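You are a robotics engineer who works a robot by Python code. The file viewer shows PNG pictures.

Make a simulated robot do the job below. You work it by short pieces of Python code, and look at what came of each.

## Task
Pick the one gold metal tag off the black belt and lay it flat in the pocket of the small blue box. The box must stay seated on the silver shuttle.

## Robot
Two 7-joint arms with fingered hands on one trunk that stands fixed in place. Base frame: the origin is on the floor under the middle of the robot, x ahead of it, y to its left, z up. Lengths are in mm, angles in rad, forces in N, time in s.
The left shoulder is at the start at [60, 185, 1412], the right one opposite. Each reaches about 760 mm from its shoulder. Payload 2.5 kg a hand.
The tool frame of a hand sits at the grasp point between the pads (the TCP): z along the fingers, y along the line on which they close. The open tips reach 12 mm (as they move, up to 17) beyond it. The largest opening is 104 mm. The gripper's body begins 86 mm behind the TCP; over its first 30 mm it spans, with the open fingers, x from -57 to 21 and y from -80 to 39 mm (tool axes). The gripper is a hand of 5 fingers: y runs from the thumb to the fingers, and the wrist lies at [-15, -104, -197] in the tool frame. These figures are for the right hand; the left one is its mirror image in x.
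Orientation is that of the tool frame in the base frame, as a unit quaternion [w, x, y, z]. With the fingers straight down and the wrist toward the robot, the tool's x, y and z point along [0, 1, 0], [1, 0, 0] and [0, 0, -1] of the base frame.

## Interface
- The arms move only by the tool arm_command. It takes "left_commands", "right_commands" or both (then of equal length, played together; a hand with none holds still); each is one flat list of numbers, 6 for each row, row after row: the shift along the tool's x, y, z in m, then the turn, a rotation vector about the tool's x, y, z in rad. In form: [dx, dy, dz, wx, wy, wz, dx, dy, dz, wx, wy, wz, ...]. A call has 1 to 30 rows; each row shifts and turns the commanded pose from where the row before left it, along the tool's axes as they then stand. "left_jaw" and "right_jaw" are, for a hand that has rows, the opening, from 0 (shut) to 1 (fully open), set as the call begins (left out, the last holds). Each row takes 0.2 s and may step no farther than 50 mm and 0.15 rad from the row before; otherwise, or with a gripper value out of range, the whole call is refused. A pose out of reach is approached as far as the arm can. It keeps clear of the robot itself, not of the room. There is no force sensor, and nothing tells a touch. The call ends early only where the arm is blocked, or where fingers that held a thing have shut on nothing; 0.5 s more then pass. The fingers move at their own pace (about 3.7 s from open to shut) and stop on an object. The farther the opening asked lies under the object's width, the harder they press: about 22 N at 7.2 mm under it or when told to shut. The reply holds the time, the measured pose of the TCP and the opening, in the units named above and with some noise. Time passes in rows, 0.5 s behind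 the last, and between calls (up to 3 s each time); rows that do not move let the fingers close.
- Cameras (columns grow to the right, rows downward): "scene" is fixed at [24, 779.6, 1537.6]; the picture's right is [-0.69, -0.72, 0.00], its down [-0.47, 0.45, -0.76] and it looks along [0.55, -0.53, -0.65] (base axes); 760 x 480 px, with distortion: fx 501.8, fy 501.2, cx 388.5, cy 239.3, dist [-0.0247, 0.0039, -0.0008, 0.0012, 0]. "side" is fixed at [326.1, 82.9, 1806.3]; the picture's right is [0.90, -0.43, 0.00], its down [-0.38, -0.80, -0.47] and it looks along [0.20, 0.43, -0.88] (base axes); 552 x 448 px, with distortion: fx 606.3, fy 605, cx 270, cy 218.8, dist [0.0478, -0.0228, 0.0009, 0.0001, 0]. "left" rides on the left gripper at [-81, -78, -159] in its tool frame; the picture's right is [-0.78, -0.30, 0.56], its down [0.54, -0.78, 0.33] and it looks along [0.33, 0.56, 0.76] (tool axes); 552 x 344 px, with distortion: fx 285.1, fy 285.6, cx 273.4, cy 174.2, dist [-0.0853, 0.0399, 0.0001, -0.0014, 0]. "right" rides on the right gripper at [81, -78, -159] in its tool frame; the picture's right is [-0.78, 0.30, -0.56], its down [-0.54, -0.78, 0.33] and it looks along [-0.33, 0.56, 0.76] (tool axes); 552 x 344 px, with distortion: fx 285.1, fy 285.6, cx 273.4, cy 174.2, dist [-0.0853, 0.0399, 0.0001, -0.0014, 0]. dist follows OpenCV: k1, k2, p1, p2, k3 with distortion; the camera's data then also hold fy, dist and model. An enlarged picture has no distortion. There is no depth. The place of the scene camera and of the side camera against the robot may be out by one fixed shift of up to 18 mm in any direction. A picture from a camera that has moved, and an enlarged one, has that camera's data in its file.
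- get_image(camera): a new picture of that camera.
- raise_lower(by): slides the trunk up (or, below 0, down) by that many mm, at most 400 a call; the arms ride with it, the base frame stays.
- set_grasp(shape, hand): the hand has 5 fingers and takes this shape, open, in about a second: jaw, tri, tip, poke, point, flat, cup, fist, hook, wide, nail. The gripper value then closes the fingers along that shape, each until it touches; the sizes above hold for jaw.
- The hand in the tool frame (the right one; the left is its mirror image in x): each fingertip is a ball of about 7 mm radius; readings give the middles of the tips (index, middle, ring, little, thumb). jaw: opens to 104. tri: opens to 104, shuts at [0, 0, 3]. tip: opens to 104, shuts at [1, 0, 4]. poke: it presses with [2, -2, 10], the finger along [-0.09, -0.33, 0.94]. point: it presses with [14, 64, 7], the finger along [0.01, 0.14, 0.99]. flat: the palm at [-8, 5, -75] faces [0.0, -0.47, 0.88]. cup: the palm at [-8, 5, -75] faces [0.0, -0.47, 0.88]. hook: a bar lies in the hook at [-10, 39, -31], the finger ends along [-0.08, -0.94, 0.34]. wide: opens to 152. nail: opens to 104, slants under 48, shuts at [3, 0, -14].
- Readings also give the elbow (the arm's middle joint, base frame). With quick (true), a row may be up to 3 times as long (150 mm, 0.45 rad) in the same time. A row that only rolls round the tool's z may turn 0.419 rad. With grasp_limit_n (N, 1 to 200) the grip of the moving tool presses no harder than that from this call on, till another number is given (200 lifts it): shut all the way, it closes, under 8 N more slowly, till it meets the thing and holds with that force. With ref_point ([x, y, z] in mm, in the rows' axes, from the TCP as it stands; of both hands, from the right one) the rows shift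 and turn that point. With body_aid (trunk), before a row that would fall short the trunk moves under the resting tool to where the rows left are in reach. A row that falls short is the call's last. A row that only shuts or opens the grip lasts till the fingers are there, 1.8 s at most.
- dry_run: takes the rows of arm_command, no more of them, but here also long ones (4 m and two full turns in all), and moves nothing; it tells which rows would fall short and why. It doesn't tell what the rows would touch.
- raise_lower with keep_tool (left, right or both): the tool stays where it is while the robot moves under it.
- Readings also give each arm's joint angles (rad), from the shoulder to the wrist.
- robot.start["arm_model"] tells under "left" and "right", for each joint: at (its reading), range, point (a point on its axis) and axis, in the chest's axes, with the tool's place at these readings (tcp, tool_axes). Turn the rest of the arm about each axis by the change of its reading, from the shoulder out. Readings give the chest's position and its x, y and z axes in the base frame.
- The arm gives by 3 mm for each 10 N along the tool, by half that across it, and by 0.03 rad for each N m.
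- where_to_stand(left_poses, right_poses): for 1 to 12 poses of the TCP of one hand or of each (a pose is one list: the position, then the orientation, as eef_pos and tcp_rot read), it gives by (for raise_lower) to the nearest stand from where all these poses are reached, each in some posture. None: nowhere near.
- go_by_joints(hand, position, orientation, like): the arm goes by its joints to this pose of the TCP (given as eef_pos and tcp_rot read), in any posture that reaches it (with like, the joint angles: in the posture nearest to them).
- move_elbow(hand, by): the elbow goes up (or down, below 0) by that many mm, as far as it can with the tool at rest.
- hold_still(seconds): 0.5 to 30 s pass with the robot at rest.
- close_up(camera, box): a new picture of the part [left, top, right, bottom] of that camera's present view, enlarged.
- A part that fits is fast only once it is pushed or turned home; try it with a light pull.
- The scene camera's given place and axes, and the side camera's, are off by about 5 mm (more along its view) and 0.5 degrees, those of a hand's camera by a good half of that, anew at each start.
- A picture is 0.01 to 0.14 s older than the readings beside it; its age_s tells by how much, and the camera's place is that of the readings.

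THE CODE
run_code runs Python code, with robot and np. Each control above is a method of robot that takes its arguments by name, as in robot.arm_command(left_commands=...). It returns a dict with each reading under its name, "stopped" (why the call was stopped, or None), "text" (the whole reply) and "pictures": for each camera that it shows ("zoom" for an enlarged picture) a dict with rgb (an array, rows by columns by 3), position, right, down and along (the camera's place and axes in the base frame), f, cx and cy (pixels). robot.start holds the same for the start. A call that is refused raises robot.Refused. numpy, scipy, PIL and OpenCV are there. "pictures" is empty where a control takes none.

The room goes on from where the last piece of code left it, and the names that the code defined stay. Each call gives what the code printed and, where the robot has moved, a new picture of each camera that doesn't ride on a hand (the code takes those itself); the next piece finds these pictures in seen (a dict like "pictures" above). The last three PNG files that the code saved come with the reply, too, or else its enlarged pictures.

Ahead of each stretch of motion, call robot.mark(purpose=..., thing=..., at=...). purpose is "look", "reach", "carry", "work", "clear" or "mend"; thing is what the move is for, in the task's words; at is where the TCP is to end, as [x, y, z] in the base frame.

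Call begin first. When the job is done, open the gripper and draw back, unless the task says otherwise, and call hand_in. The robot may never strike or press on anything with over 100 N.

Request:
begin()

```text
The code runs in /workdir/runs/start0.
clock: 0.0
left_eef_pos: [289.0, 391.1, 1156.7]
left_tcp_rot: [0.0, 0.707, 0.707, 0.0]
left_width: 103.5
left_shape: jaw
left_fingertips: [[-5.5, 57.9, 3.0], [10.5, 58.9, 4.0], [27.5, 60.1, -0.5], [43.1, 56.7, -19.2], [1.3, -59.1, 2.5]]
left_joint angles: [-0.679, 0.71, 0.956, 2.267, 1.131, -1.358, -0.059]
left_elbow: [-54.6, 373.6, 1253.2]
right_eef_pos: [322.2, 40.6, 1130.0]
right_tcp_rot: [0.001, 0.707, 0.707, 0.0]
right_width: 103.7
right_shape: jaw
right_fingertips: [[5.8, 57.6, 2.4], [-10.9, 58.6, 3.7], [-27.9, 58.9, 0.2], [-42.6, 57.4, -18.5], [0.1, -58.9, 1.9]]
right_joint angles: [0.262, -0.051, -1.0, 2.204, -0.382, -2.0, 0.794]
right_elbow: [142.2, -155.2, 1152.5]
trunk travel left (down, up): [-807.0, 133.0]
chest position: [1.0, 0.3, 1412.7]
chest axes: [[1.0, -0.0002, 0.0], [0.0002, 1.0, 0.0], [0.0, 0.0, 1.0]]
at 0 s; pictures: scene, side
```

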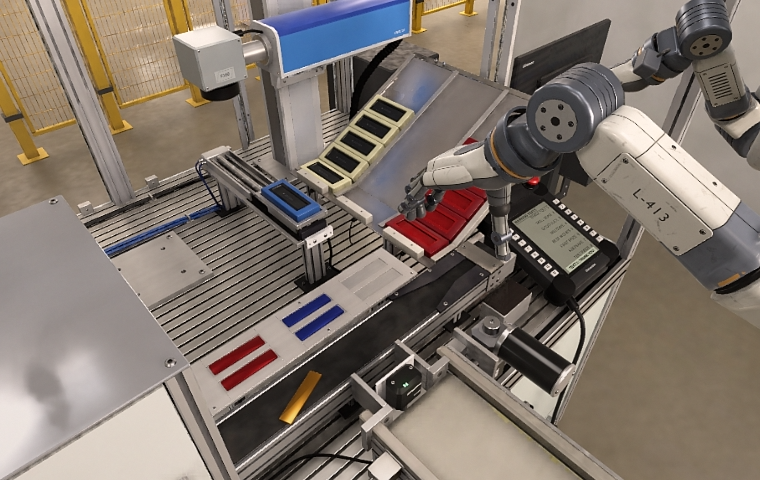

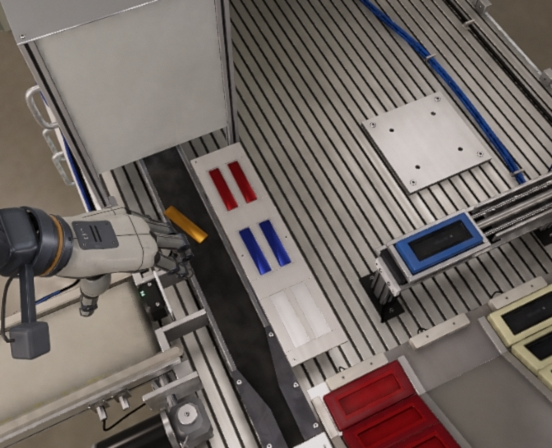

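```python
from PIL import Image
import cv2, json
def save(p,name): Image.fromarray(np.asarray(p['rgb']).astype(np.uint8)).save(name)
print(robot.start.keys())
print(robot.start['arm_model'])
for k,v in robot.start['pictures'].items(): print(k,{a:b for a,b in v.items() if a!='rgb'})
Z={}
Z['st']=robot.close_up(camera='scene',box=[255,360,350,435])['pictures']['zoom']
Z['dt']=robot.close_up(camera='side',box=[145,185,235,260])['pictures']['zoom']
save(Z['st'],'st.png');save(Z['dt'],'dt.png')
L0=robot.get_image(camera='left')['pictures']['left'];save(L0,'L0.png')
for k,v in list(Z.items())+[('L0',L0)]: print(k,v['rgb'].shape,{a:b for a,b in v.items() if a!='rgb'})
```

```text
dict_keys(['stopped', 'text', 'clock', 'left_eef_pos', 'left_tcp_rot', 'left_width', 'left_shape', 'left_fingertips', 'left_joint angles', 'left_elbow', 'right_eef_pos', 'right_tcp_rot', 'right_width', 'right_shape', 'right_fingertips', 'right_joint angles', 'right_elbow', 'trunk travel left (down, up)', 'chest position', 'chest axes', 'pictures', 'arm_model'])
{'left': {'at': [-0.67946, 0.70965, 0.95731, 2.26631, 1.1308, -1.35804, -0.06021], 'range': [[-1.15192, 2.96706], [-0.40143, 2.56563], [-2.56563, 2.56563], [0.03491, 2.51327], [-2.86234, 2.86234], [-2.00713, 2.00713], [-3.00197, 3.00197]], 'point': [[60.0, 126.2, 0.0], [60.0, 185.0, 0.0], [21.4, 237.8, -47.8], [-53.1, 373.3, -158.3], [25.0, 396.1, -131.9], [185.3, 406.5, -57.9], [218.4, 406.5, -101.8]], 'axis': [[0.0, -1.0, 0.0], [0.7779, 0.0, -0.6284], [0.4767, -0.6515, 0.5901], [0.4003, -0.4368, -0.8056], [-0.9063, -0.0587, -0.4185], [0.0479, -0.9982, 0.0363], [-0.6018, 0.0002, 0.7986]], 'slides': [False, False, False, False, False, False, False], 'tcp': [289.7, 391.5, -255.1], 'tool_axes': [[0.0001, 1.0, -0.0001], [1.0, -0.0001, 0.0], [0.0,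 -0.0001, -1.0]]}, 'right': {'at': [0.26267, -0.04974, -1.0006, 2.20383, -0.38293, -2.0005, 0.7936], 'range': [[-1.15192, 2.96706], [-0.40143, 2.56563], [-2.56563, 2.56563], [0.03491, 2.51327], [-2.86234, 2.86234], [-2.00713, 2.00713], [-3.00197, 3.00197]], 'point': [[60.0, -126.2, 0.0], [60.0, -185.0, 0.0], [81.0, -181.0, -78.1], [140.2, -154.8, -256.8], [171.9, -90.1, -210.6], [217.5, 24.6, -84.0], [250.6, 24.6, -127.9]], 'axis': [[0.0, -1.0, 0.0], [-0.9657, 0.0, -0.2596], [0.2593, 0.0497, -0.9645], [0.8199, -0.5392, 0.1926], [0.2581, 0.6484, 0.7162], [0.5696, -0.7009, 0.4293], [0.6019, 0.0, -0.7986]], 'slides': [False, False, False, False, False, False, False], 'tcp': [322.0, 39.6, -281.2], 'tool_axes': [[-0.0004, 1.0, -0.0002], [1.0, 0.0004, 0.0001], [0.0001, -0.0002, -1.0]]}}
scene {'position': array([  24. ,  779.6, 1537.6]), 'right': array([-0.6939, -0.72  ,  0.    ]), 'down': array([-0.4691,  0.4521, -0.7587]), 'along': array([ 0.5463, -0.5265, -0.6515]), 'f': 501.8, 'cx': 388.5, 'cy': 239.3, 'fy': 501.2, 'dist': array([-0.0247,  0.0039, -0.0008,  0.0012,  0.    ]), 'model': 'radial', 'age_s': 0.019}
right {'position': array([ 242.2,  120.4, 1289.2]), 'right': array([ 0.2952, -0.7766,  0.5565]), 'down': array([-0.7764, -0.5345, -0.334 ]), 'along': array([ 0.5569, -0.3334, -0.7607]), 'f': 285.1, 'cx': 273.4, 'cy': 174.2, 'fy': 285.6, 'dist': array([-0.0853,  0.0399,  0.0001, -0.0014,  0.    ]), 'model': 'radial', 'age_s': 0.018}
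left {'position': array([ 212.1,  310.3, 1315.7]), 'right': array([-0.2959, -0.7765, -0.5563]), 'down': array([-0.7768,  0.5345, -0.333 ]), 'along': array([ 0.556 ,  0.3335, -0.7614]), 'f': 285.1, 'cx': 273.4, 'cy': 174.2, 'fy': 285.6, 'dist': array([-0.0853,  0.0399,  0.0001, -0.0014,  0.    ]), 'model': 'radial', 'age_s': 0.046}
side {'position': array([ 326.1,   82.9, 1806.3]), 'right': array([ 0.9044, -0.4266,  0.    ]), 'down': array([-0.3762, -0.7976, -0.4714]), 'along': array([ 0.2011,  0.4264, -0.8819]), 'f': 606.3, 'cx': 270.0, 'cy': 218.8, 'fy': 605.0, 'dist': array([ 0.0478, -0.0228,  0.0009,  0.0001,  0.    ]), 'model': 'radial', 'age_s': 0.024}
st (479, 760, 3) {'position': array([  24. ,  779.6, 1537.6]), 'right': array([-0.6939, -0.72  ,  0.    ]), 'down': array([-0.4691,  0.4521, -0.7587]), 'along': array([ 0.5463, -0.5265, -0.6515]), 'f': 3153.1, 'cx': 924.1, 'cy': -761.1, 'age_s': 0.019}
dt (449, 552, 3) {'position': array([ 326.1,   82.9, 1806.3]), 'right': array([ 0.9044, -0.4266,  0.    ]), 'down': array([-0.3762, -0.7976, -0.4714]), 'along': array([ 0.2011,  0.4264, -0.8819]), 'f': 3628.3, 'cx': 753.9, 'cy': 202.5, 'age_s': 0.024}
L0 (344, 552, 3) {'position': array([ 212.1,  310.3, 1315.7]), 'right': array([-0.2959, -0.7765, -0.5563]), 'down': array([-0.7768,  0.5345, -0.333 ]), 'along': array([ 0.556 ,  0.3335, -0.7614]), 'f': 285.1, 'cx': 273.4, 'cy': 174.2, 'fy': 285.6, 'dist': array([-0.0853,  0.0399,  0.0001, -0.0014,  0.    ]), 'model': 'radial', 'age_s': 0.046}
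at 0 s; pictures: st.png, dt.png, L0.png
```

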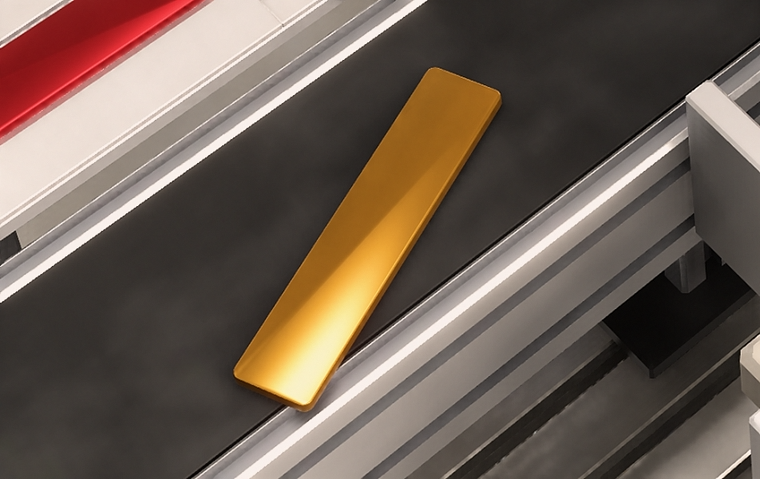

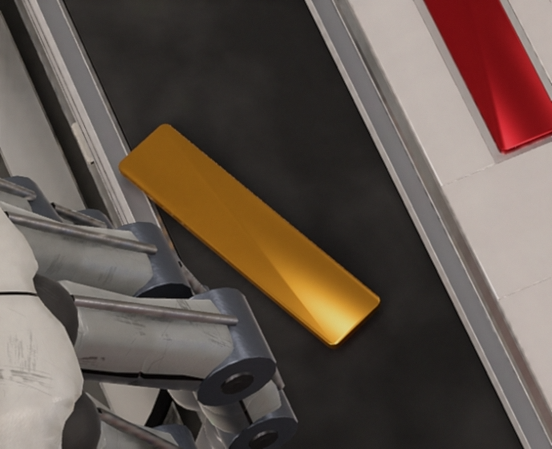

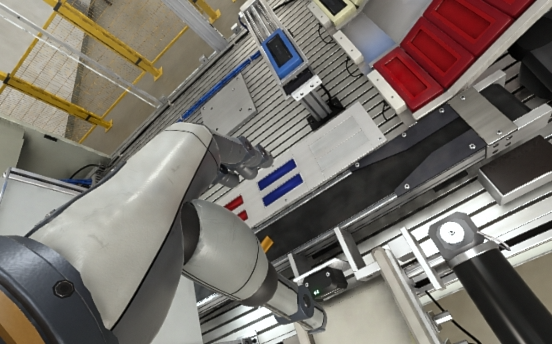

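```python
Z['sb']=robot.close_up(camera='scene',box=[235,165,355,245])['pictures']['zoom']
Z['db']=robot.close_up(camera='side',box=[380,200,500,295])['pictures']['zoom']
Z['lb']=robot.close_up(camera='left',box=[235,20,335,90])['pictures']['zoom']
for k in ['sb','db','lb']: save(Z[k],k+'.png'); print(k,{a:b for a,b in Z[k].items() if a!='rgb'})
```

```text
sb {'position': array([  24. ,  779.6, 1537.6]), 'right': array([-0.6939, -0.72  ,  0.    ]), 'down': array([-0.4691,  0.4521, -0.7587]), 'along': array([ 0.5463, -0.5265, -0.6515]), 'f': 2988.3, 'cx': 938.5, 'cy': 444.3, 'age_s': 0.019}
db {'position': array([ 326.1,   82.9, 1806.3]), 'right': array([ 0.9044, -0.4266,  0.    ]), 'down': array([-0.3762, -0.7976, -0.4714]), 'along': array([ 0.2011,  0.4264, -0.8819]), 'f': 2817.9, 'cx': -510.2, 'cy': 91.4, 'age_s': 0.024}
lb {'position': array([ 212.1,  310.3, 1315.7]), 'right': array([-0.2959, -0.7765, -0.5563]), 'down': array([-0.7768,  0.5345, -0.333 ]), 'along': array([ 0.556 ,  0.3335, -0.7614]), 'f': 1346.2, 'cx': 218.8, 'cy': 746.4, 'age_s': 0.046}
at 0 s; pictures: sb.png, db.png, lb.png
```

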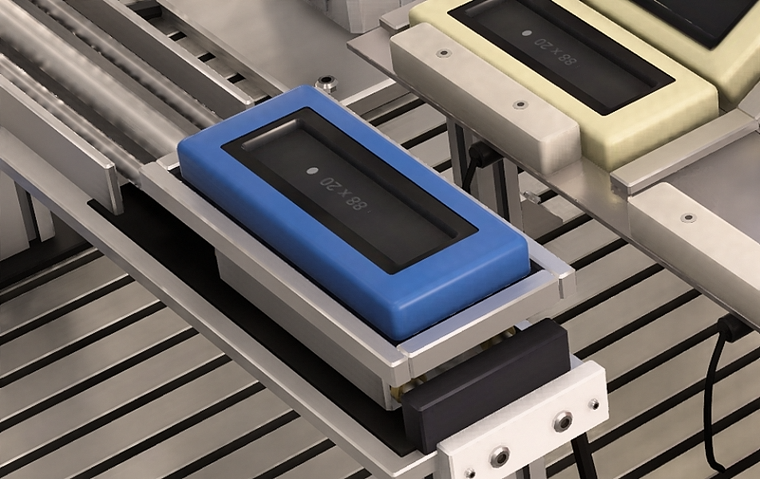

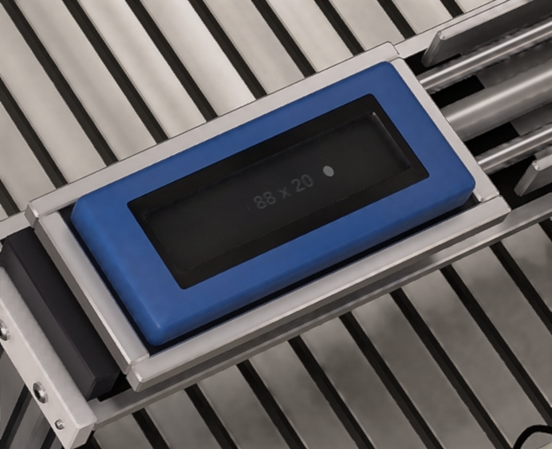

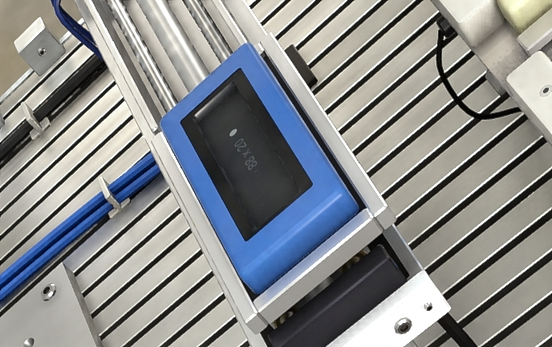

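```python
np.set_printoptions(precision=2,suppress=True,linewidth=160)
from scipy.spatial.transform import Rotation as Rot
def ray(p,uv):
    f=p['f'];fy=p.get('fy',f)
    if 'dist' in p and p['dist'] is not None:
        K=np.array([[f,0,p['cx']],[0,fy,p['cy']],[0,0,1]])
        x,y=cv2.undistortPoints(np.array([[uv]],float),K,np.array(p['dist']))[0,0]
    else: x=(uv[0]-p['cx'])/f;y=(uv[1]-p['cy'])/fy
    d=x*np.array(p['right'])+y*np.array(p['down'])+np.array(p['along'])
    return np.array(p['position'],float),d/np.linalg.norm(d)
def tri(obs):
    A=np.zeros((3,3));b=np.zeros(3);rs=[ray(p,uv) for p,uv in obs]
    for o,d in rs:
        M=np.eye(3)-np.outer(d,d);A+=M;b+=M@o
    X=np.linalg.solve(A,b)
    return X,np.array([np.linalg.norm(np.cross(X-o,d)) for o,d in rs])
def onz(p,uv,z):
    o,d=ray(p,uv);return o+d*(z-o[2])/d[2]
def proj(p,X):
    v=np.array(X)-p['position'];x=v@p['right']/(v@p['along']);y=v@p['down']/(v@p['along'])
    if 'dist' in p:
        k1,k2,p1,p2,k3=p['dist'];r=x*x+y*y;s=1+k1*r+k2*r*r
        x,y=x*s+2*p1*x*y+p2*(r+2*x*x),y*s+p1*(r+2*y*y)+2*p2*x*y
    return np.array([p['f']*x+p['cx'],p.get('fy',p['f'])*y+p['cy']])
tagobs=[((431,66),(382,299)),((503,92),(332,348)),((307,408),(117,166)),((231,374),(166,122))]
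T=[]
for a,b in tagobs:
    X,e=tri([(Z['st'],a),(Z['dt'],b)]);T.append(X);print(X,e)
T=np.array(T);print([np.linalg.norm(T[i]-T[(i+1)%4]) for i in range(4)],T.mean(0))
bo=[((221,146),(372,93),(180,122)),((307,106),(430,177),(240,67)),((479,231),(182,290),(313,183)),((390,275),(127,202),(246,241)),((312.5,171),(328.5,171.5),(233.5,132.5))]
for a,b,c in bo:
    print(tri([(Z['sb'],a),(Z['db'],b)]),tri([(Z['sb'],a),(Z['db'],b),(Z['lb'],c)]))
R0=robot.get_image(camera='right')['pictures']['right'];save(R0,'R0.png')
print(proj(R0,T.mean(0)))
```

```text
[431.09 550.03 880.44] [3.73 3.73]
[412.63 541.84 880.51] [4.07 4.07]
[378.38 624.03 879.34] [4.28 4.28]
[396.6  631.6  879.84] [4.41 4.41]
[np.float64(20.198442626393803), np.float64(89.04028193888584), np.float64(19.737127019632105), np.float64(88.55577996467927)] [404.68 586.88 880.03]
(array([800.52, 369.75, 946.33]), array([2.65, 2.65])) (array([799.43, 373.01, 944.51]), array([4.63, 4.25, 6.58]))
(array([800.56, 334.17, 945.95]), array([2.78, 2.78])) (array([799.82, 337.14, 944.15]), array([4.41, 4.13, 5.97]))
(array([702.09, 334.45, 944.68]), array([2.62, 2.62])) (array([701.12, 337.16, 943.36]), array([3.94, 3.86, 5.27]))
(array([702.37, 370.27, 945.16]), array([2.66, 2.66])) (array([701.08, 373.18, 943.61]), array([4.4 , 3.95, 5.88]))
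(array([772.71, 352.09, 941.37]), array([2.73, 2.73])) (array([771.73, 355.1 , 939.66]), array([4.44, 4.12, 6.05]))
[-889.01 -337.69]
at 0 s; pictures: R0.png
```

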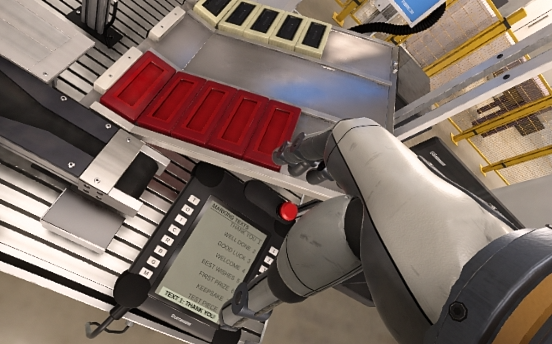

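```python
Rd=np.array([[0,1,0],[1,0,0],[0,0,-1]],float).T
def Rtool(yaw,tilt=0,roll=0):
    # yaw about base z; tilt about tool y (positive: wrist leans to tool +x); roll about tool x
    return Rot.from_euler('z',yaw,degrees=True).as_matrix()@Rd@Rot.from_euler('x',roll,degrees=True).as_matrix()@Rot.from_euler('y',-tilt,degrees=True).as_matrix()
def quat(R):
    q=Rot.from_matrix(R).as_quat();return [float(q[3]),float(q[0]),float(q[1]),float(q[2])]
def q2R(q): return Rot.from_quat([q[1],q[2],q[3],q[0]]).as_matrix()
for t in [0,20,30,35,40,45,50,55,60]:
    R=Rtool(90,t)
    for x in [751,730]:
        P=np.array([x,354,950.])
        r=robot.where_to_stand(left_poses=[list(P)+quat(R)])
        print(t,x,P+R@[15,-104,-197],r['text'][:200].replace('\n',' | '))
Z['sb2']=robot.close_up(camera='scene',box=[255,172,331,220])['pictures']['zoom']
Z['db2']=robot.close_up(camera='side',box=[394,205,486,280])['pictures']['zoom']
Z['lb2']=robot.close_up(camera='left',box=[245,28,315,78])['pictures']['zoom']
def enh(p,box,s,name,g=0.55):
    im=np.asarray(p['rgb'])[box[1]:box[3],box[0]:box[2]].astype(float)/255
    im=(im**g*255).astype(np.uint8);im=cv2.resize(im,None,fx=s,fy=s,interpolation=cv2.INTER_CUBIC);Image.fromarray(im).save(name)
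for k in ['sb2','db2','lb2']: print(Z[k]['rgb'].shape,Z[k]['f'],proj(Z[k],[751,352,945]))
enh(Z['sb2'],[200,110,560,360],3,'a.png');enh(Z['db2'],[50,70,510,370],2.5,'b.png');enh(Z['lb2'],[150,30,390,300],4,'c.png')
```

```text
0 751 [ 736.  250. 1147.] by: None
0 730 [ 715.  250. 1147.] by: None
20 751 [ 669.53  250.   1129.99] by: None
20 730 [ 648.53  250.   1129.99] by: None
30 751 [ 639.51  250.   1113.11] by: None
30 730 [ 618.51  250.   1113.11] by: None
35 751 [ 625.72  250.   1102.77] by: None
35 730 [ 604.72  250.   1102.77] by: None
40 751 [ 612.88  250.   1091.27] by: None
40 730 [ 591.88  250.   1091.27] by: None
45 751 [ 601.09  250.   1078.69] by: None
45 730 [ 580.09  250.   1078.69] by: None
50 751 [ 590.45  250.   1065.14] by: None
50 730 [ 569.45  250.   1065.14] by: None
55 751 [ 581.02  250.   1050.71] by: None
55 730 [ 560.02  250.   1050.71] by: None
60 751 [ 572.89  250.   1035.51] by: None
60 730 [ 551.89  250.   1035.51] by: -400.0
(479, 760, 3) 4991.0 [359.05 251.63]
(449, 552, 3) 3632.3 [282.06 202.25]
(347, 552, 3) 1886.4 [275.83 123.78]
at 0 s; pictures: scene, side, a.png, b.png, c.png
```

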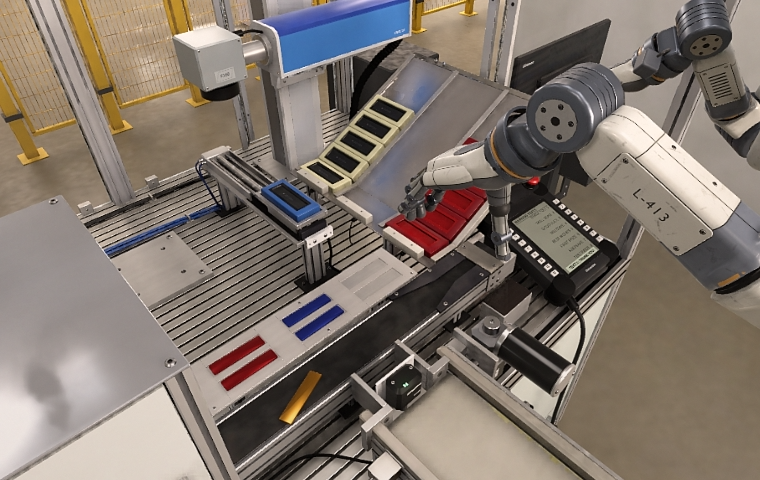

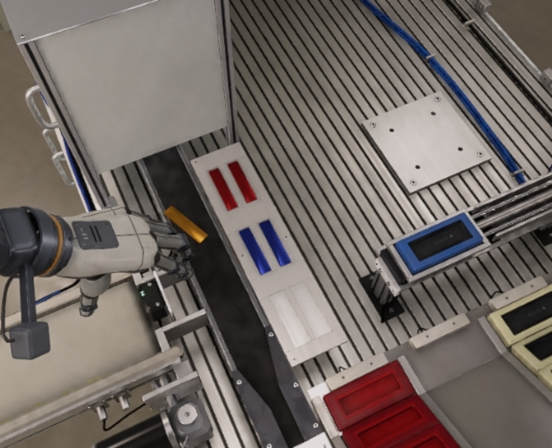

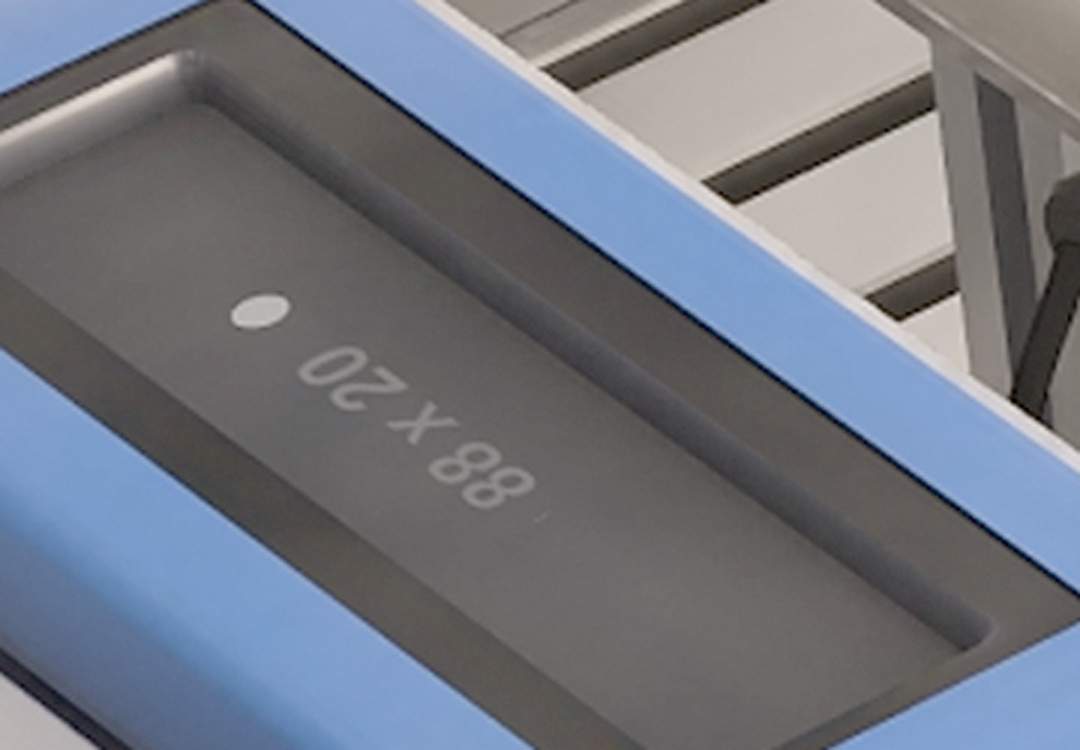

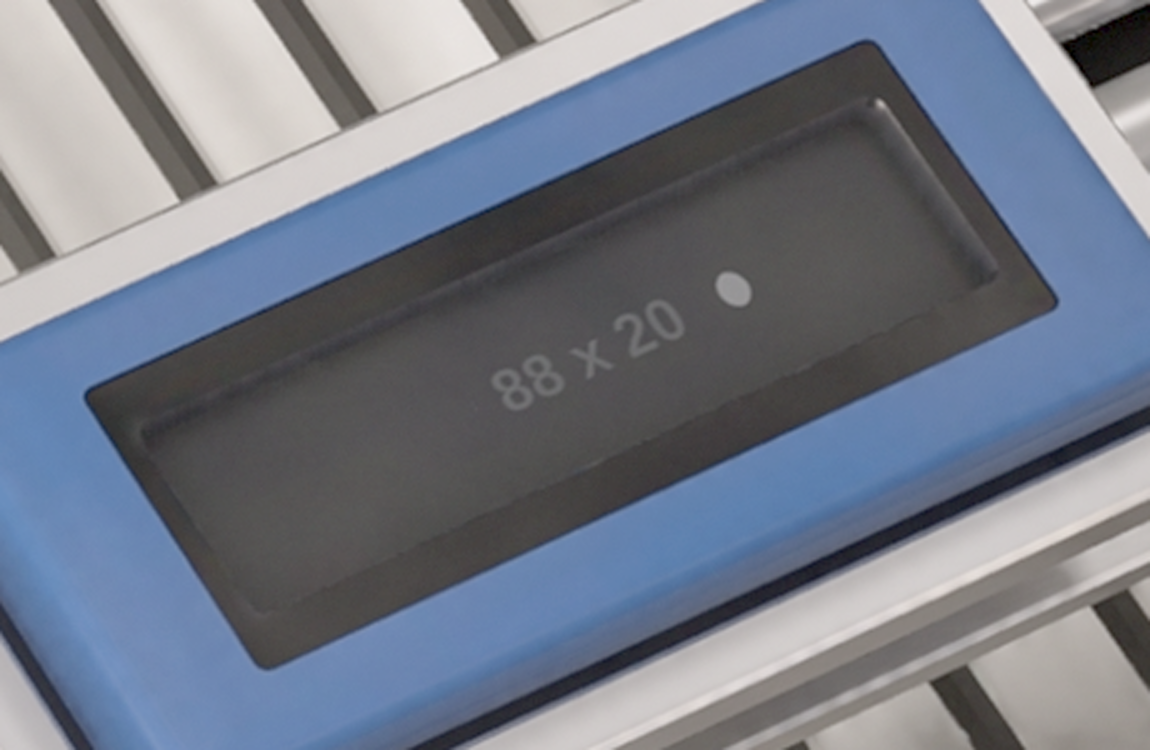

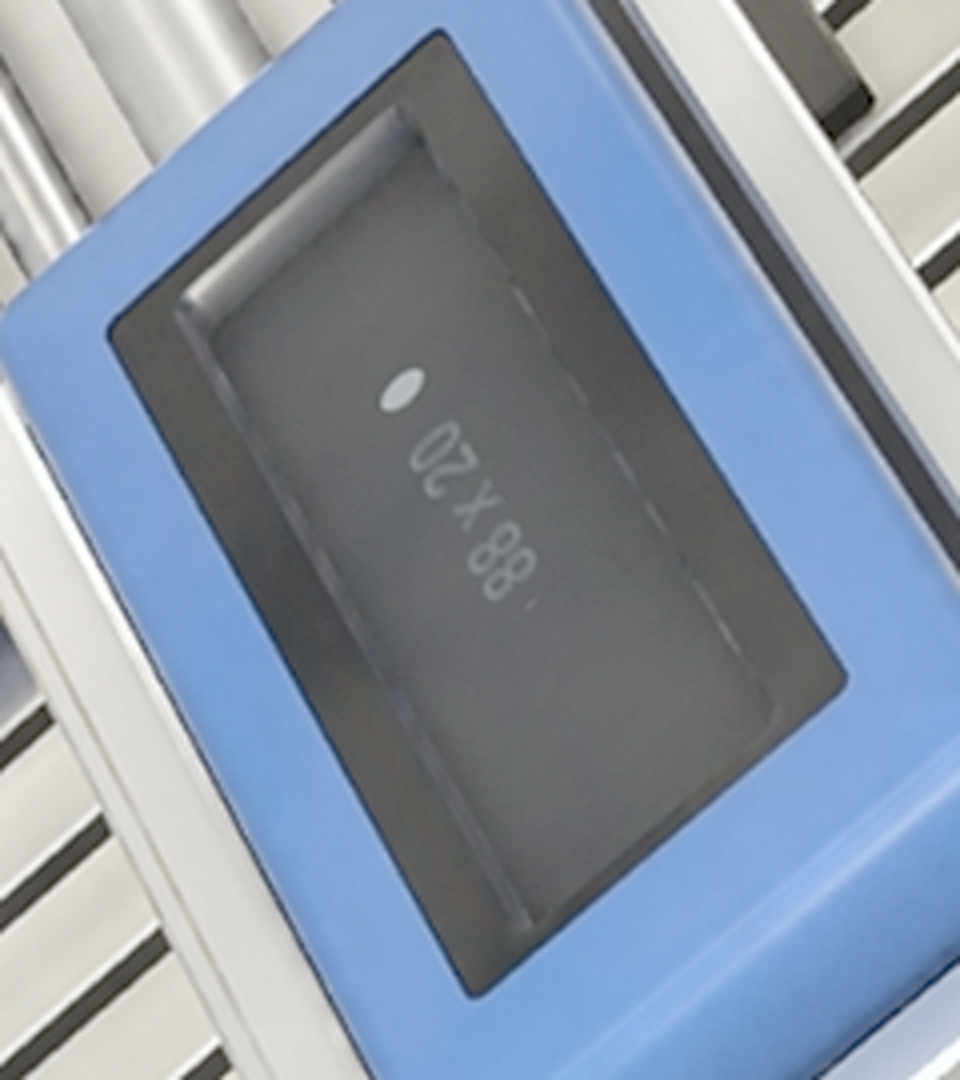

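```python
AM=robot.start['arm_model']
def fk(q,side='left',pts=False):
    m=AM[side];R=np.eye(3);t=np.zeros(3);P=[]
    for i in range(7):
        a=np.array(m['axis'][i]);a/=np.linalg.norm(a);p=np.array(m['point'][i])
        P.append(R@p+t)
        Ri=Rot.from_rotvec(a*(q[i]-m['at'][i])).as_matrix()
        t=t+R@(p-Ri@p);R=R@Ri
    out=(R@np.array(m['tcp'])+t,R@np.array(m['tool_axes']).T)
    return out+(np.array(P),) if pts else out
for e in [0.035,0.15,0.3,0.4,0.5,0.6,0.7,0.8]:
    q=list(AM['left']['at']);q[3]=e
    P=fk(q,pts=True)[2];print(e,np.linalg.norm(P[5]-P[1]))
def rel(P0,R0,P1,R1):
    return list(R0.T@(np.array(P1)-P0)/1000)+list(Rot.from_matrix(R0.T@R1).as_rotvec())
S=robot.start
P0=np.array(S['left_eef_pos']);RR0=q2R(S['left_tcp_rot'])
for t,x in [(60,730),(50,730),(45,730),(45,721),(40,721),(55,751)]:
    R=Rtool(90,t);P=np.array([x,354,950.]);W=P+R@[15,-104,-197];P[2]+=1412-W[2]
    r=robot.dry_run(left_commands=[float(v) for v in rel(P0,RR0,P,R)])
    print(t,x,np.linalg.norm(W[:2]-[60,185]),r['text'])
```

```text
0.035 530.6674246445893
0.15 531.5539664777713
0.3 530.0711054898495
0.4 527.4262170781462
0.5 523.4635149428191
0.6 518.1929147126618
0.7 511.62760521480976
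0.8 503.78401595859003
60 730 496.16904274366703 every row is in reach
left fingertips at the last pose, as now bent (base frame): [[736.0, 412.0, 1330.0], [729.0, 413.0, 1315.0], [717.0, 414.0, 1302.0], [693.0, 411.0, 1299.0], [732.0, 295.0, 1326.0]]
50 730 513.5773403339114 every row is in reach
left fingertips at the last pose, as now bent (base frame): [[737.0, 412.0, 1300.0], [727.0, 413.0, 1286.0], [713.0, 414.0, 1276.0], [689.0, 411.0, 1276.0], [732.0, 295.0, 1296.0]]
45 730 524.1393951999081 every row is in reach
left fingertips at the last pose, as now bent (base frame): [[737.0, 412.0, 1286.0], [726.0, 413.0, 1273.0], [711.0, 414.0, 1264.0], [687.0, 411.0, 1267.0], [732.0, 295.0, 1282.0]]
45 721 515.2100785869134 every row is in reach
left fingertips at the last pose, as now bent (base frame): [[728.0, 412.0, 1286.0], [717.0, 413.0, 1273.0], [702.0, 414.0, 1264.0], [678.0, 411.0, 1267.0], [723.0, 295.0, 1282.0]]
40 721 526.9048079287635 every row is in reach
left fingertips at the last pose, as now bent (base frame): [[728.0, 412.0, 1272.0], [716.0, 413.0, 1261.0], [700.0, 414.0, 1253.0], [677.0, 411.0, 1258.0], [723.0, 295.0, 1269.0]]
55 751 525.0622668865559 every row is in reach
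left fingertips at the last pose, as now bent (base frame): [[758.0, 412.0, 1315.0], [749.0, 413.0, 1300.0], [736.0, 414.0, 1289.0], [712.0, 411.0, 1287.0], [753.0, 295.0, 1310.0]]
at 0 s; pictures: scene, side
```

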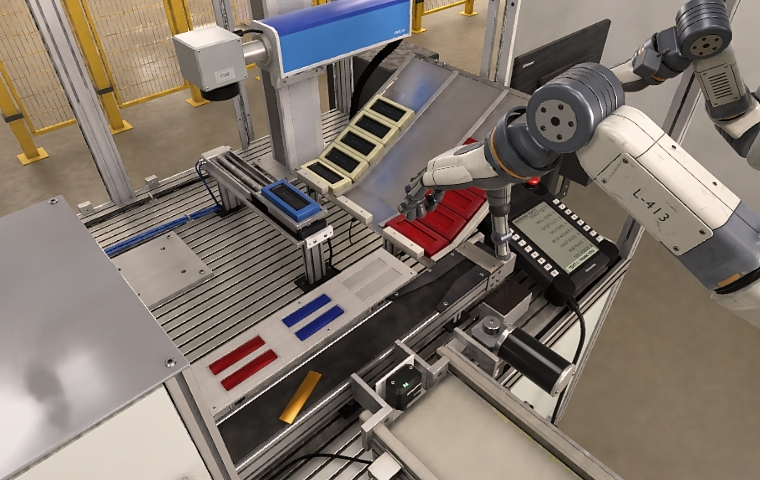

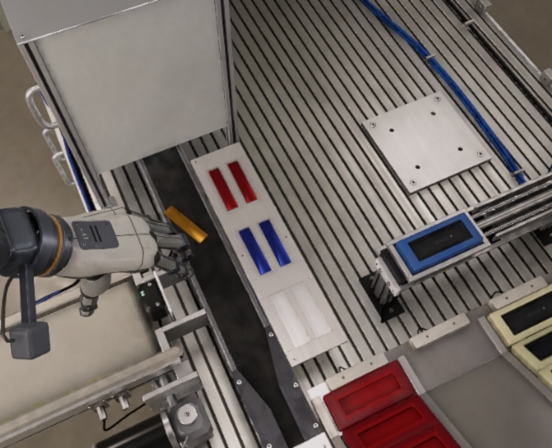

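```python
Z['s1']=robot.close_up(camera='scene',box=[280,190,540,355])['pictures']['zoom']
Z['d1']=robot.close_up(camera='side',box=[200,260,432,448])['pictures']['zoom']
Z['l1']=robot.close_up(camera='left',box=[320,70,530,200])['pictures']['zoom']
Z['r1']=robot.close_up(camera='right',box=[0,30,290,210])['pictures']['zoom']
def up(p,s=2): return cv2.resize(np.asarray(p['rgb']).astype(np.uint8),None,fx=s,fy=s,interpolation=cv2.INTER_CUBIC)
Image.fromarray(up(Z['s1'])).save('a.png');Image.fromarray(up(Z['d1'])).save('b.png')
Image.fromarray(np.vstack([up(Z['l1']),up(Z['r1'])])).save('c.png');print(Z['l1']['rgb'].shape)
```

```text
(347, 552, 3)
at 0 s; pictures: a.png, b.png, c.png
```

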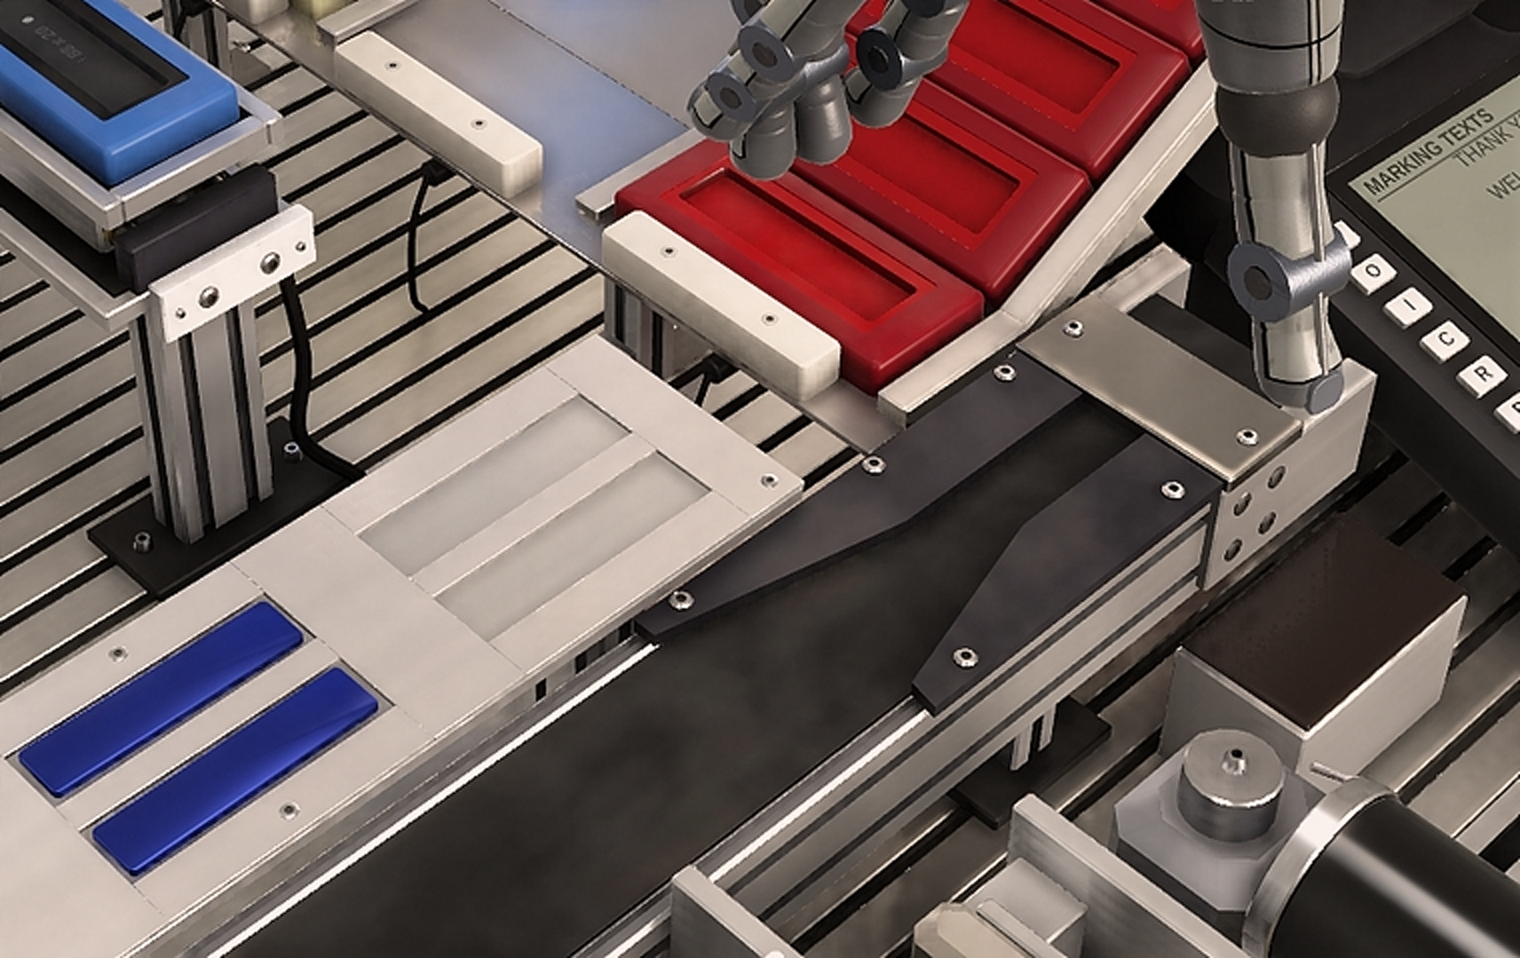

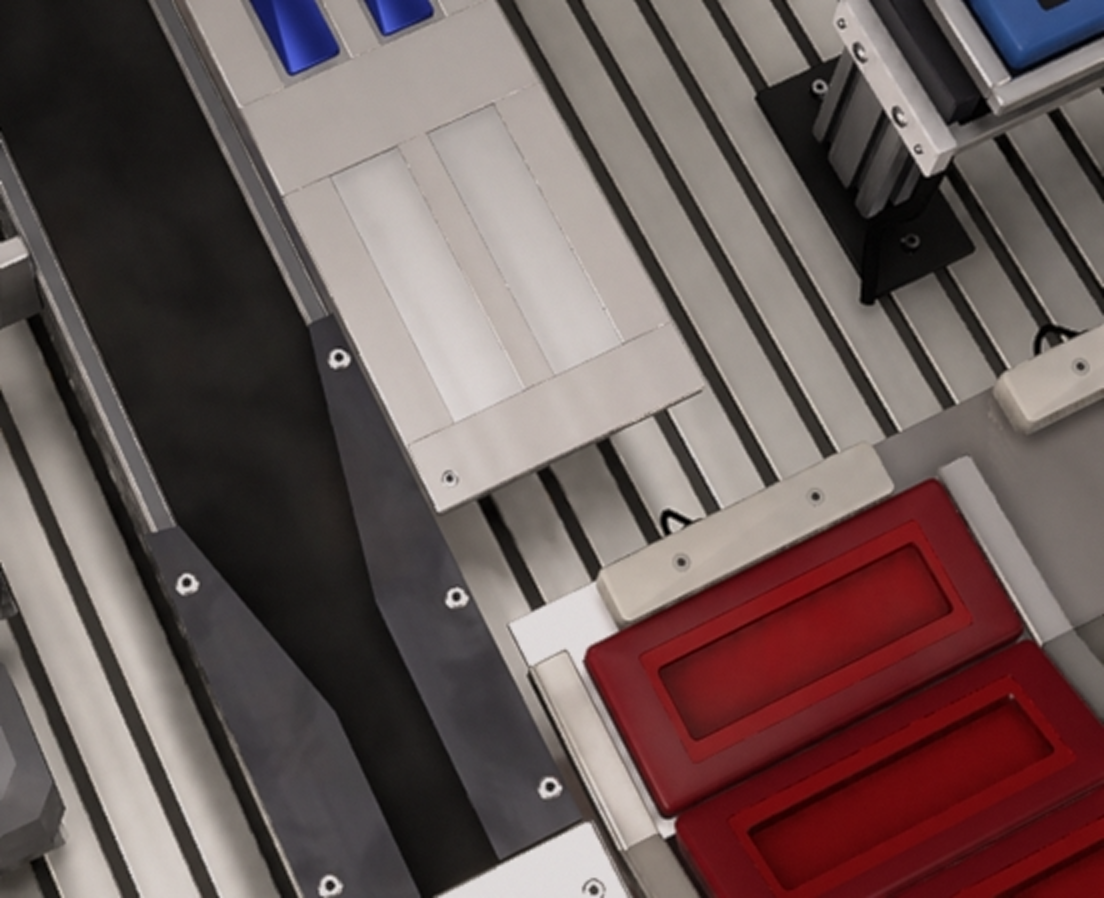

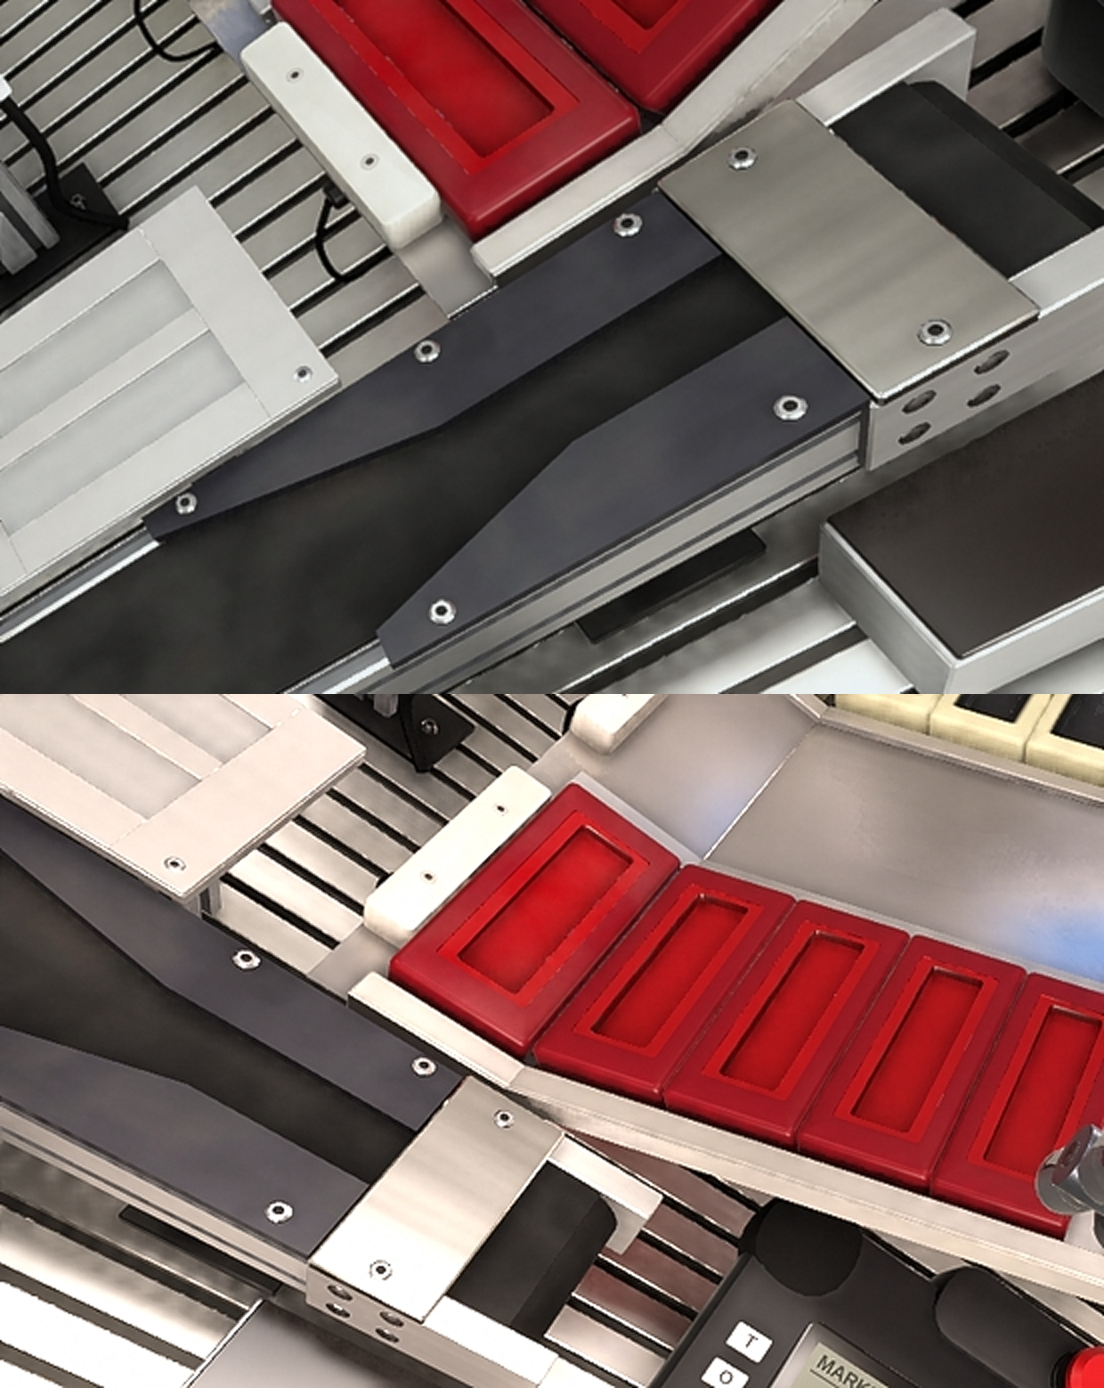

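```python
from scipy.optimize import least_squares
CAM={'s':'scene','d':'side','l':'left','r':'right'}
OBS={}
def add(name,key,uv,s=1): OBS.setdefault(name,[]).append((key,(np.array(uv,float)+0.5)/s-0.5))
F={'f1':[(669,251),(815,496),(294,76),(501,808)],'f2':[(769,318),(681,562),(369,162),(429,876)],'f3':[(769,481),(450,478),(303,374),(174,863)],
'f4':[(681,599),(339,357),(185,503),None],'f5':[(874,464),(457,597),(427,350),(246,958)],'f6':[(1005,371),(550,787),(627,224),(423,1066)],
'f7':[(1073,327),(594,888),(741,157),(504,1118)],'f8':[(966,656),(187,582),(441,611),None],'f9':[(1174,488),(330,885),(790,406),(279,1211)],'f10':[(1248,436),None,(934,331),(381,1269)]}
for n,v in F.items():
    for k,uv in zip(['s1','d1','l1','r1'],v):
        if uv: add(n,k,(uv[0],uv[1]-(694 if k=='r1' else 0)),2)
for i,(a,b) in enumerate(tagobs): add('t%d'%i,'st',a);add('t%d'%i,'dt',b)
for i,(a,b,c) in enumerate(bo): add('b%d'%i,'sb',a);add('b%d'%i,'db',b);add('b%d'%i,'lb',c)
CP={c:np.zeros(6) for c in 'sdlr'};SH=np.zeros(3)
def cor(p,c,cp=None,sh=None):
    cp=CP if cp is None else cp;sh=SH if sh is None else sh
    M=np.array([p['right'],p['down'],p['along']]).T
    U,_,V=np.linalg.svd(M);M=U@V
    q=dict(p);q['position']=np.array(p['position'])+M@cp[c][:3]+(sh if c in 'sd' else 0)
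    M=M@Rot.from_rotvec(cp[c][3:]).as_matrix();q['right'],q['down'],q['along']=M.T
    return q
LEVEL=[['f4','f5','f6','f8','f9'],['b0','b1','b2','b3'],['t0','t1','t2','t3'],['f1','f2'],['f7','f10']]
KNOWN={}
GROUP={}  # picture key -> pose-reading group (hand cameras)
def BA():
    global CP,SH,PT,GP
    names=list(OBS);keys=sorted({k for n in names for k,_ in OBS[n]})
    hk=[k for k in keys if k[0] in 'lr']
    X0=np.array([tri([(Z[k],uv) for k,uv in OBS[n]])[0] if len(OBS[n])>1 else KNOWN[n][0] for n in names])
    def unpack(x):
        cp={c:x[6*i:6*i+6]*[1,1,1,.001,.001,.001] for i,c in enumerate('sdlr')};sh=x[24:27]
        g={k:x[27+6*i:33+6*i] for i,k in enumerate(hk)}
        return cp,sh,g,dict(zip(names,x[27+6*len(hk):].reshape(-1,3)))
    def res(x):
        cp,sh,g,pt=unpack(x);r=[];C={k:cor(Z[k],k[0],cp,sh) for k in keys}
        for k in hk:
            C[k]=cor(C[k],'l',{'l':g[k]*[1,1,1,.001,.001,.001]});r+=list(g[k]/[.4,.4,.4,1,1,1])
        for n in names:
            for k,uv in OBS[n]: r+=list((proj(C[k],pt[n])-uv)/(0.5 if n[0]=='f' else 1.5))
        for c in 'sdlr':
            s=1 if c in 'sd' else .55
            r+=list(cp[c]/(s*np.array([3,3,5,.006,.006,.006])))
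        r+=list(sh/8)
        for L in LEVEL:
            z=np.array([pt[n][2] for n in L]);r+=list((z-z.mean())/0.2)
        for n,(X,s) in KNOWN.items(): r+=list((pt[n]-X)/s)
        return np.array(r)
    o=least_squares(res,np.r_[np.zeros(27+6*len(hk)),X0.ravel()])
    CP,SH,GP,PT=unpack(o.x)
    sd=np.sqrt(np.diag(np.linalg.inv(o.jac.T@o.jac)));sdp=unpack(sd)[3]
    print('cost',o.cost*2,len(o.fun)-len(o.x),'shift',SH,{c:CP[c]*[1,1,1,1000,1000,1000] for c in CP})
    for n in names: print(n,PT[n],sdp[n])
BA()
Z['st2']=robot.close_up(camera='scene',box=[262,390,338,438])['pictures']['zoom']
enh(Z['st'],[200,290,400,430],5,'a.png',0.8)
Z['sh']=robot.close_up(camera='scene',box=[385,140,545,275])['pictures']['zoom'];Image.fromarray(up(Z['sh'])).save('b.png')
Z['dh']=robot.close_up(camera='side',box=[0,190,210,370])['pictures']['zoom'];Image.fromarray(up(Z['dh'])).save('c.png')
```

```text
cost 23.656224917876553 80 shift [-7.78  1.21 -0.84] {'s': array([ 2.03,  0.72,  2.08,  0.01, -2.8 , -8.9 ]), 'd': array([-0.51, -1.88, -0.09,  6.59, -3.32,  1.97]), 'l': array([-0.59,  0.59, -0.36,  1.42, -1.1 ,  2.5 ]), 'r': array([ 0.7 , -0.05,  2.2 , -1.36,  2.38,  0.39])}
f1 [557.8  244.49 897.35] [3.15 1.66 3.74]
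f2 [509.68 244.3  897.35] [2.83 1.63 3.73]
f3 [455.99 299.   896.91] [2.5  1.69 3.65]
f4 [441.71 351.29 892.31] [2.44 1.83 3.67]
f5 [441.93 265.58 892.25] [2.42 1.62 3.68]
f6 [441.99 202.33 892.3 ] [2.42 1.59 3.69]
f7 [440.16 170.4  893.67] [2.42 1.62 3.74]
f8 [367.44 305.83 892.32] [2.06 1.66 3.67]
f9 [369.69 205.04 892.31] [2.05 1.56 3.68]
f10 [367.87 170.05 893.66] [2.06 1.59 3.74]
t0 [419.19 555.21 888.39] [2.51 2.82 3.94]
t1 [401.01 547.08 888.43] [2.41 2.76 3.94]
t2 [366.46 628.17 888.4 ] [2.32 3.25 3.95]
t3 [384.6  635.75 888.42] [2.41 3.31 3.95]
b0 [789.8  377.29 947.88] [4.79 2.23 3.49]
b1 [789.8  341.76 947.86] [4.78 2.1  3.49]
b2 [691.14 341.72 947.86] [4.03 1.99 3.48]
b3 [691.39 377.4  947.87] [4.05 2.12 3.48]
b4 [761.84 359.55 943.51] [4.6  2.13 3.58]
at 0 s; pictures: a.png, b.png, c.png
```

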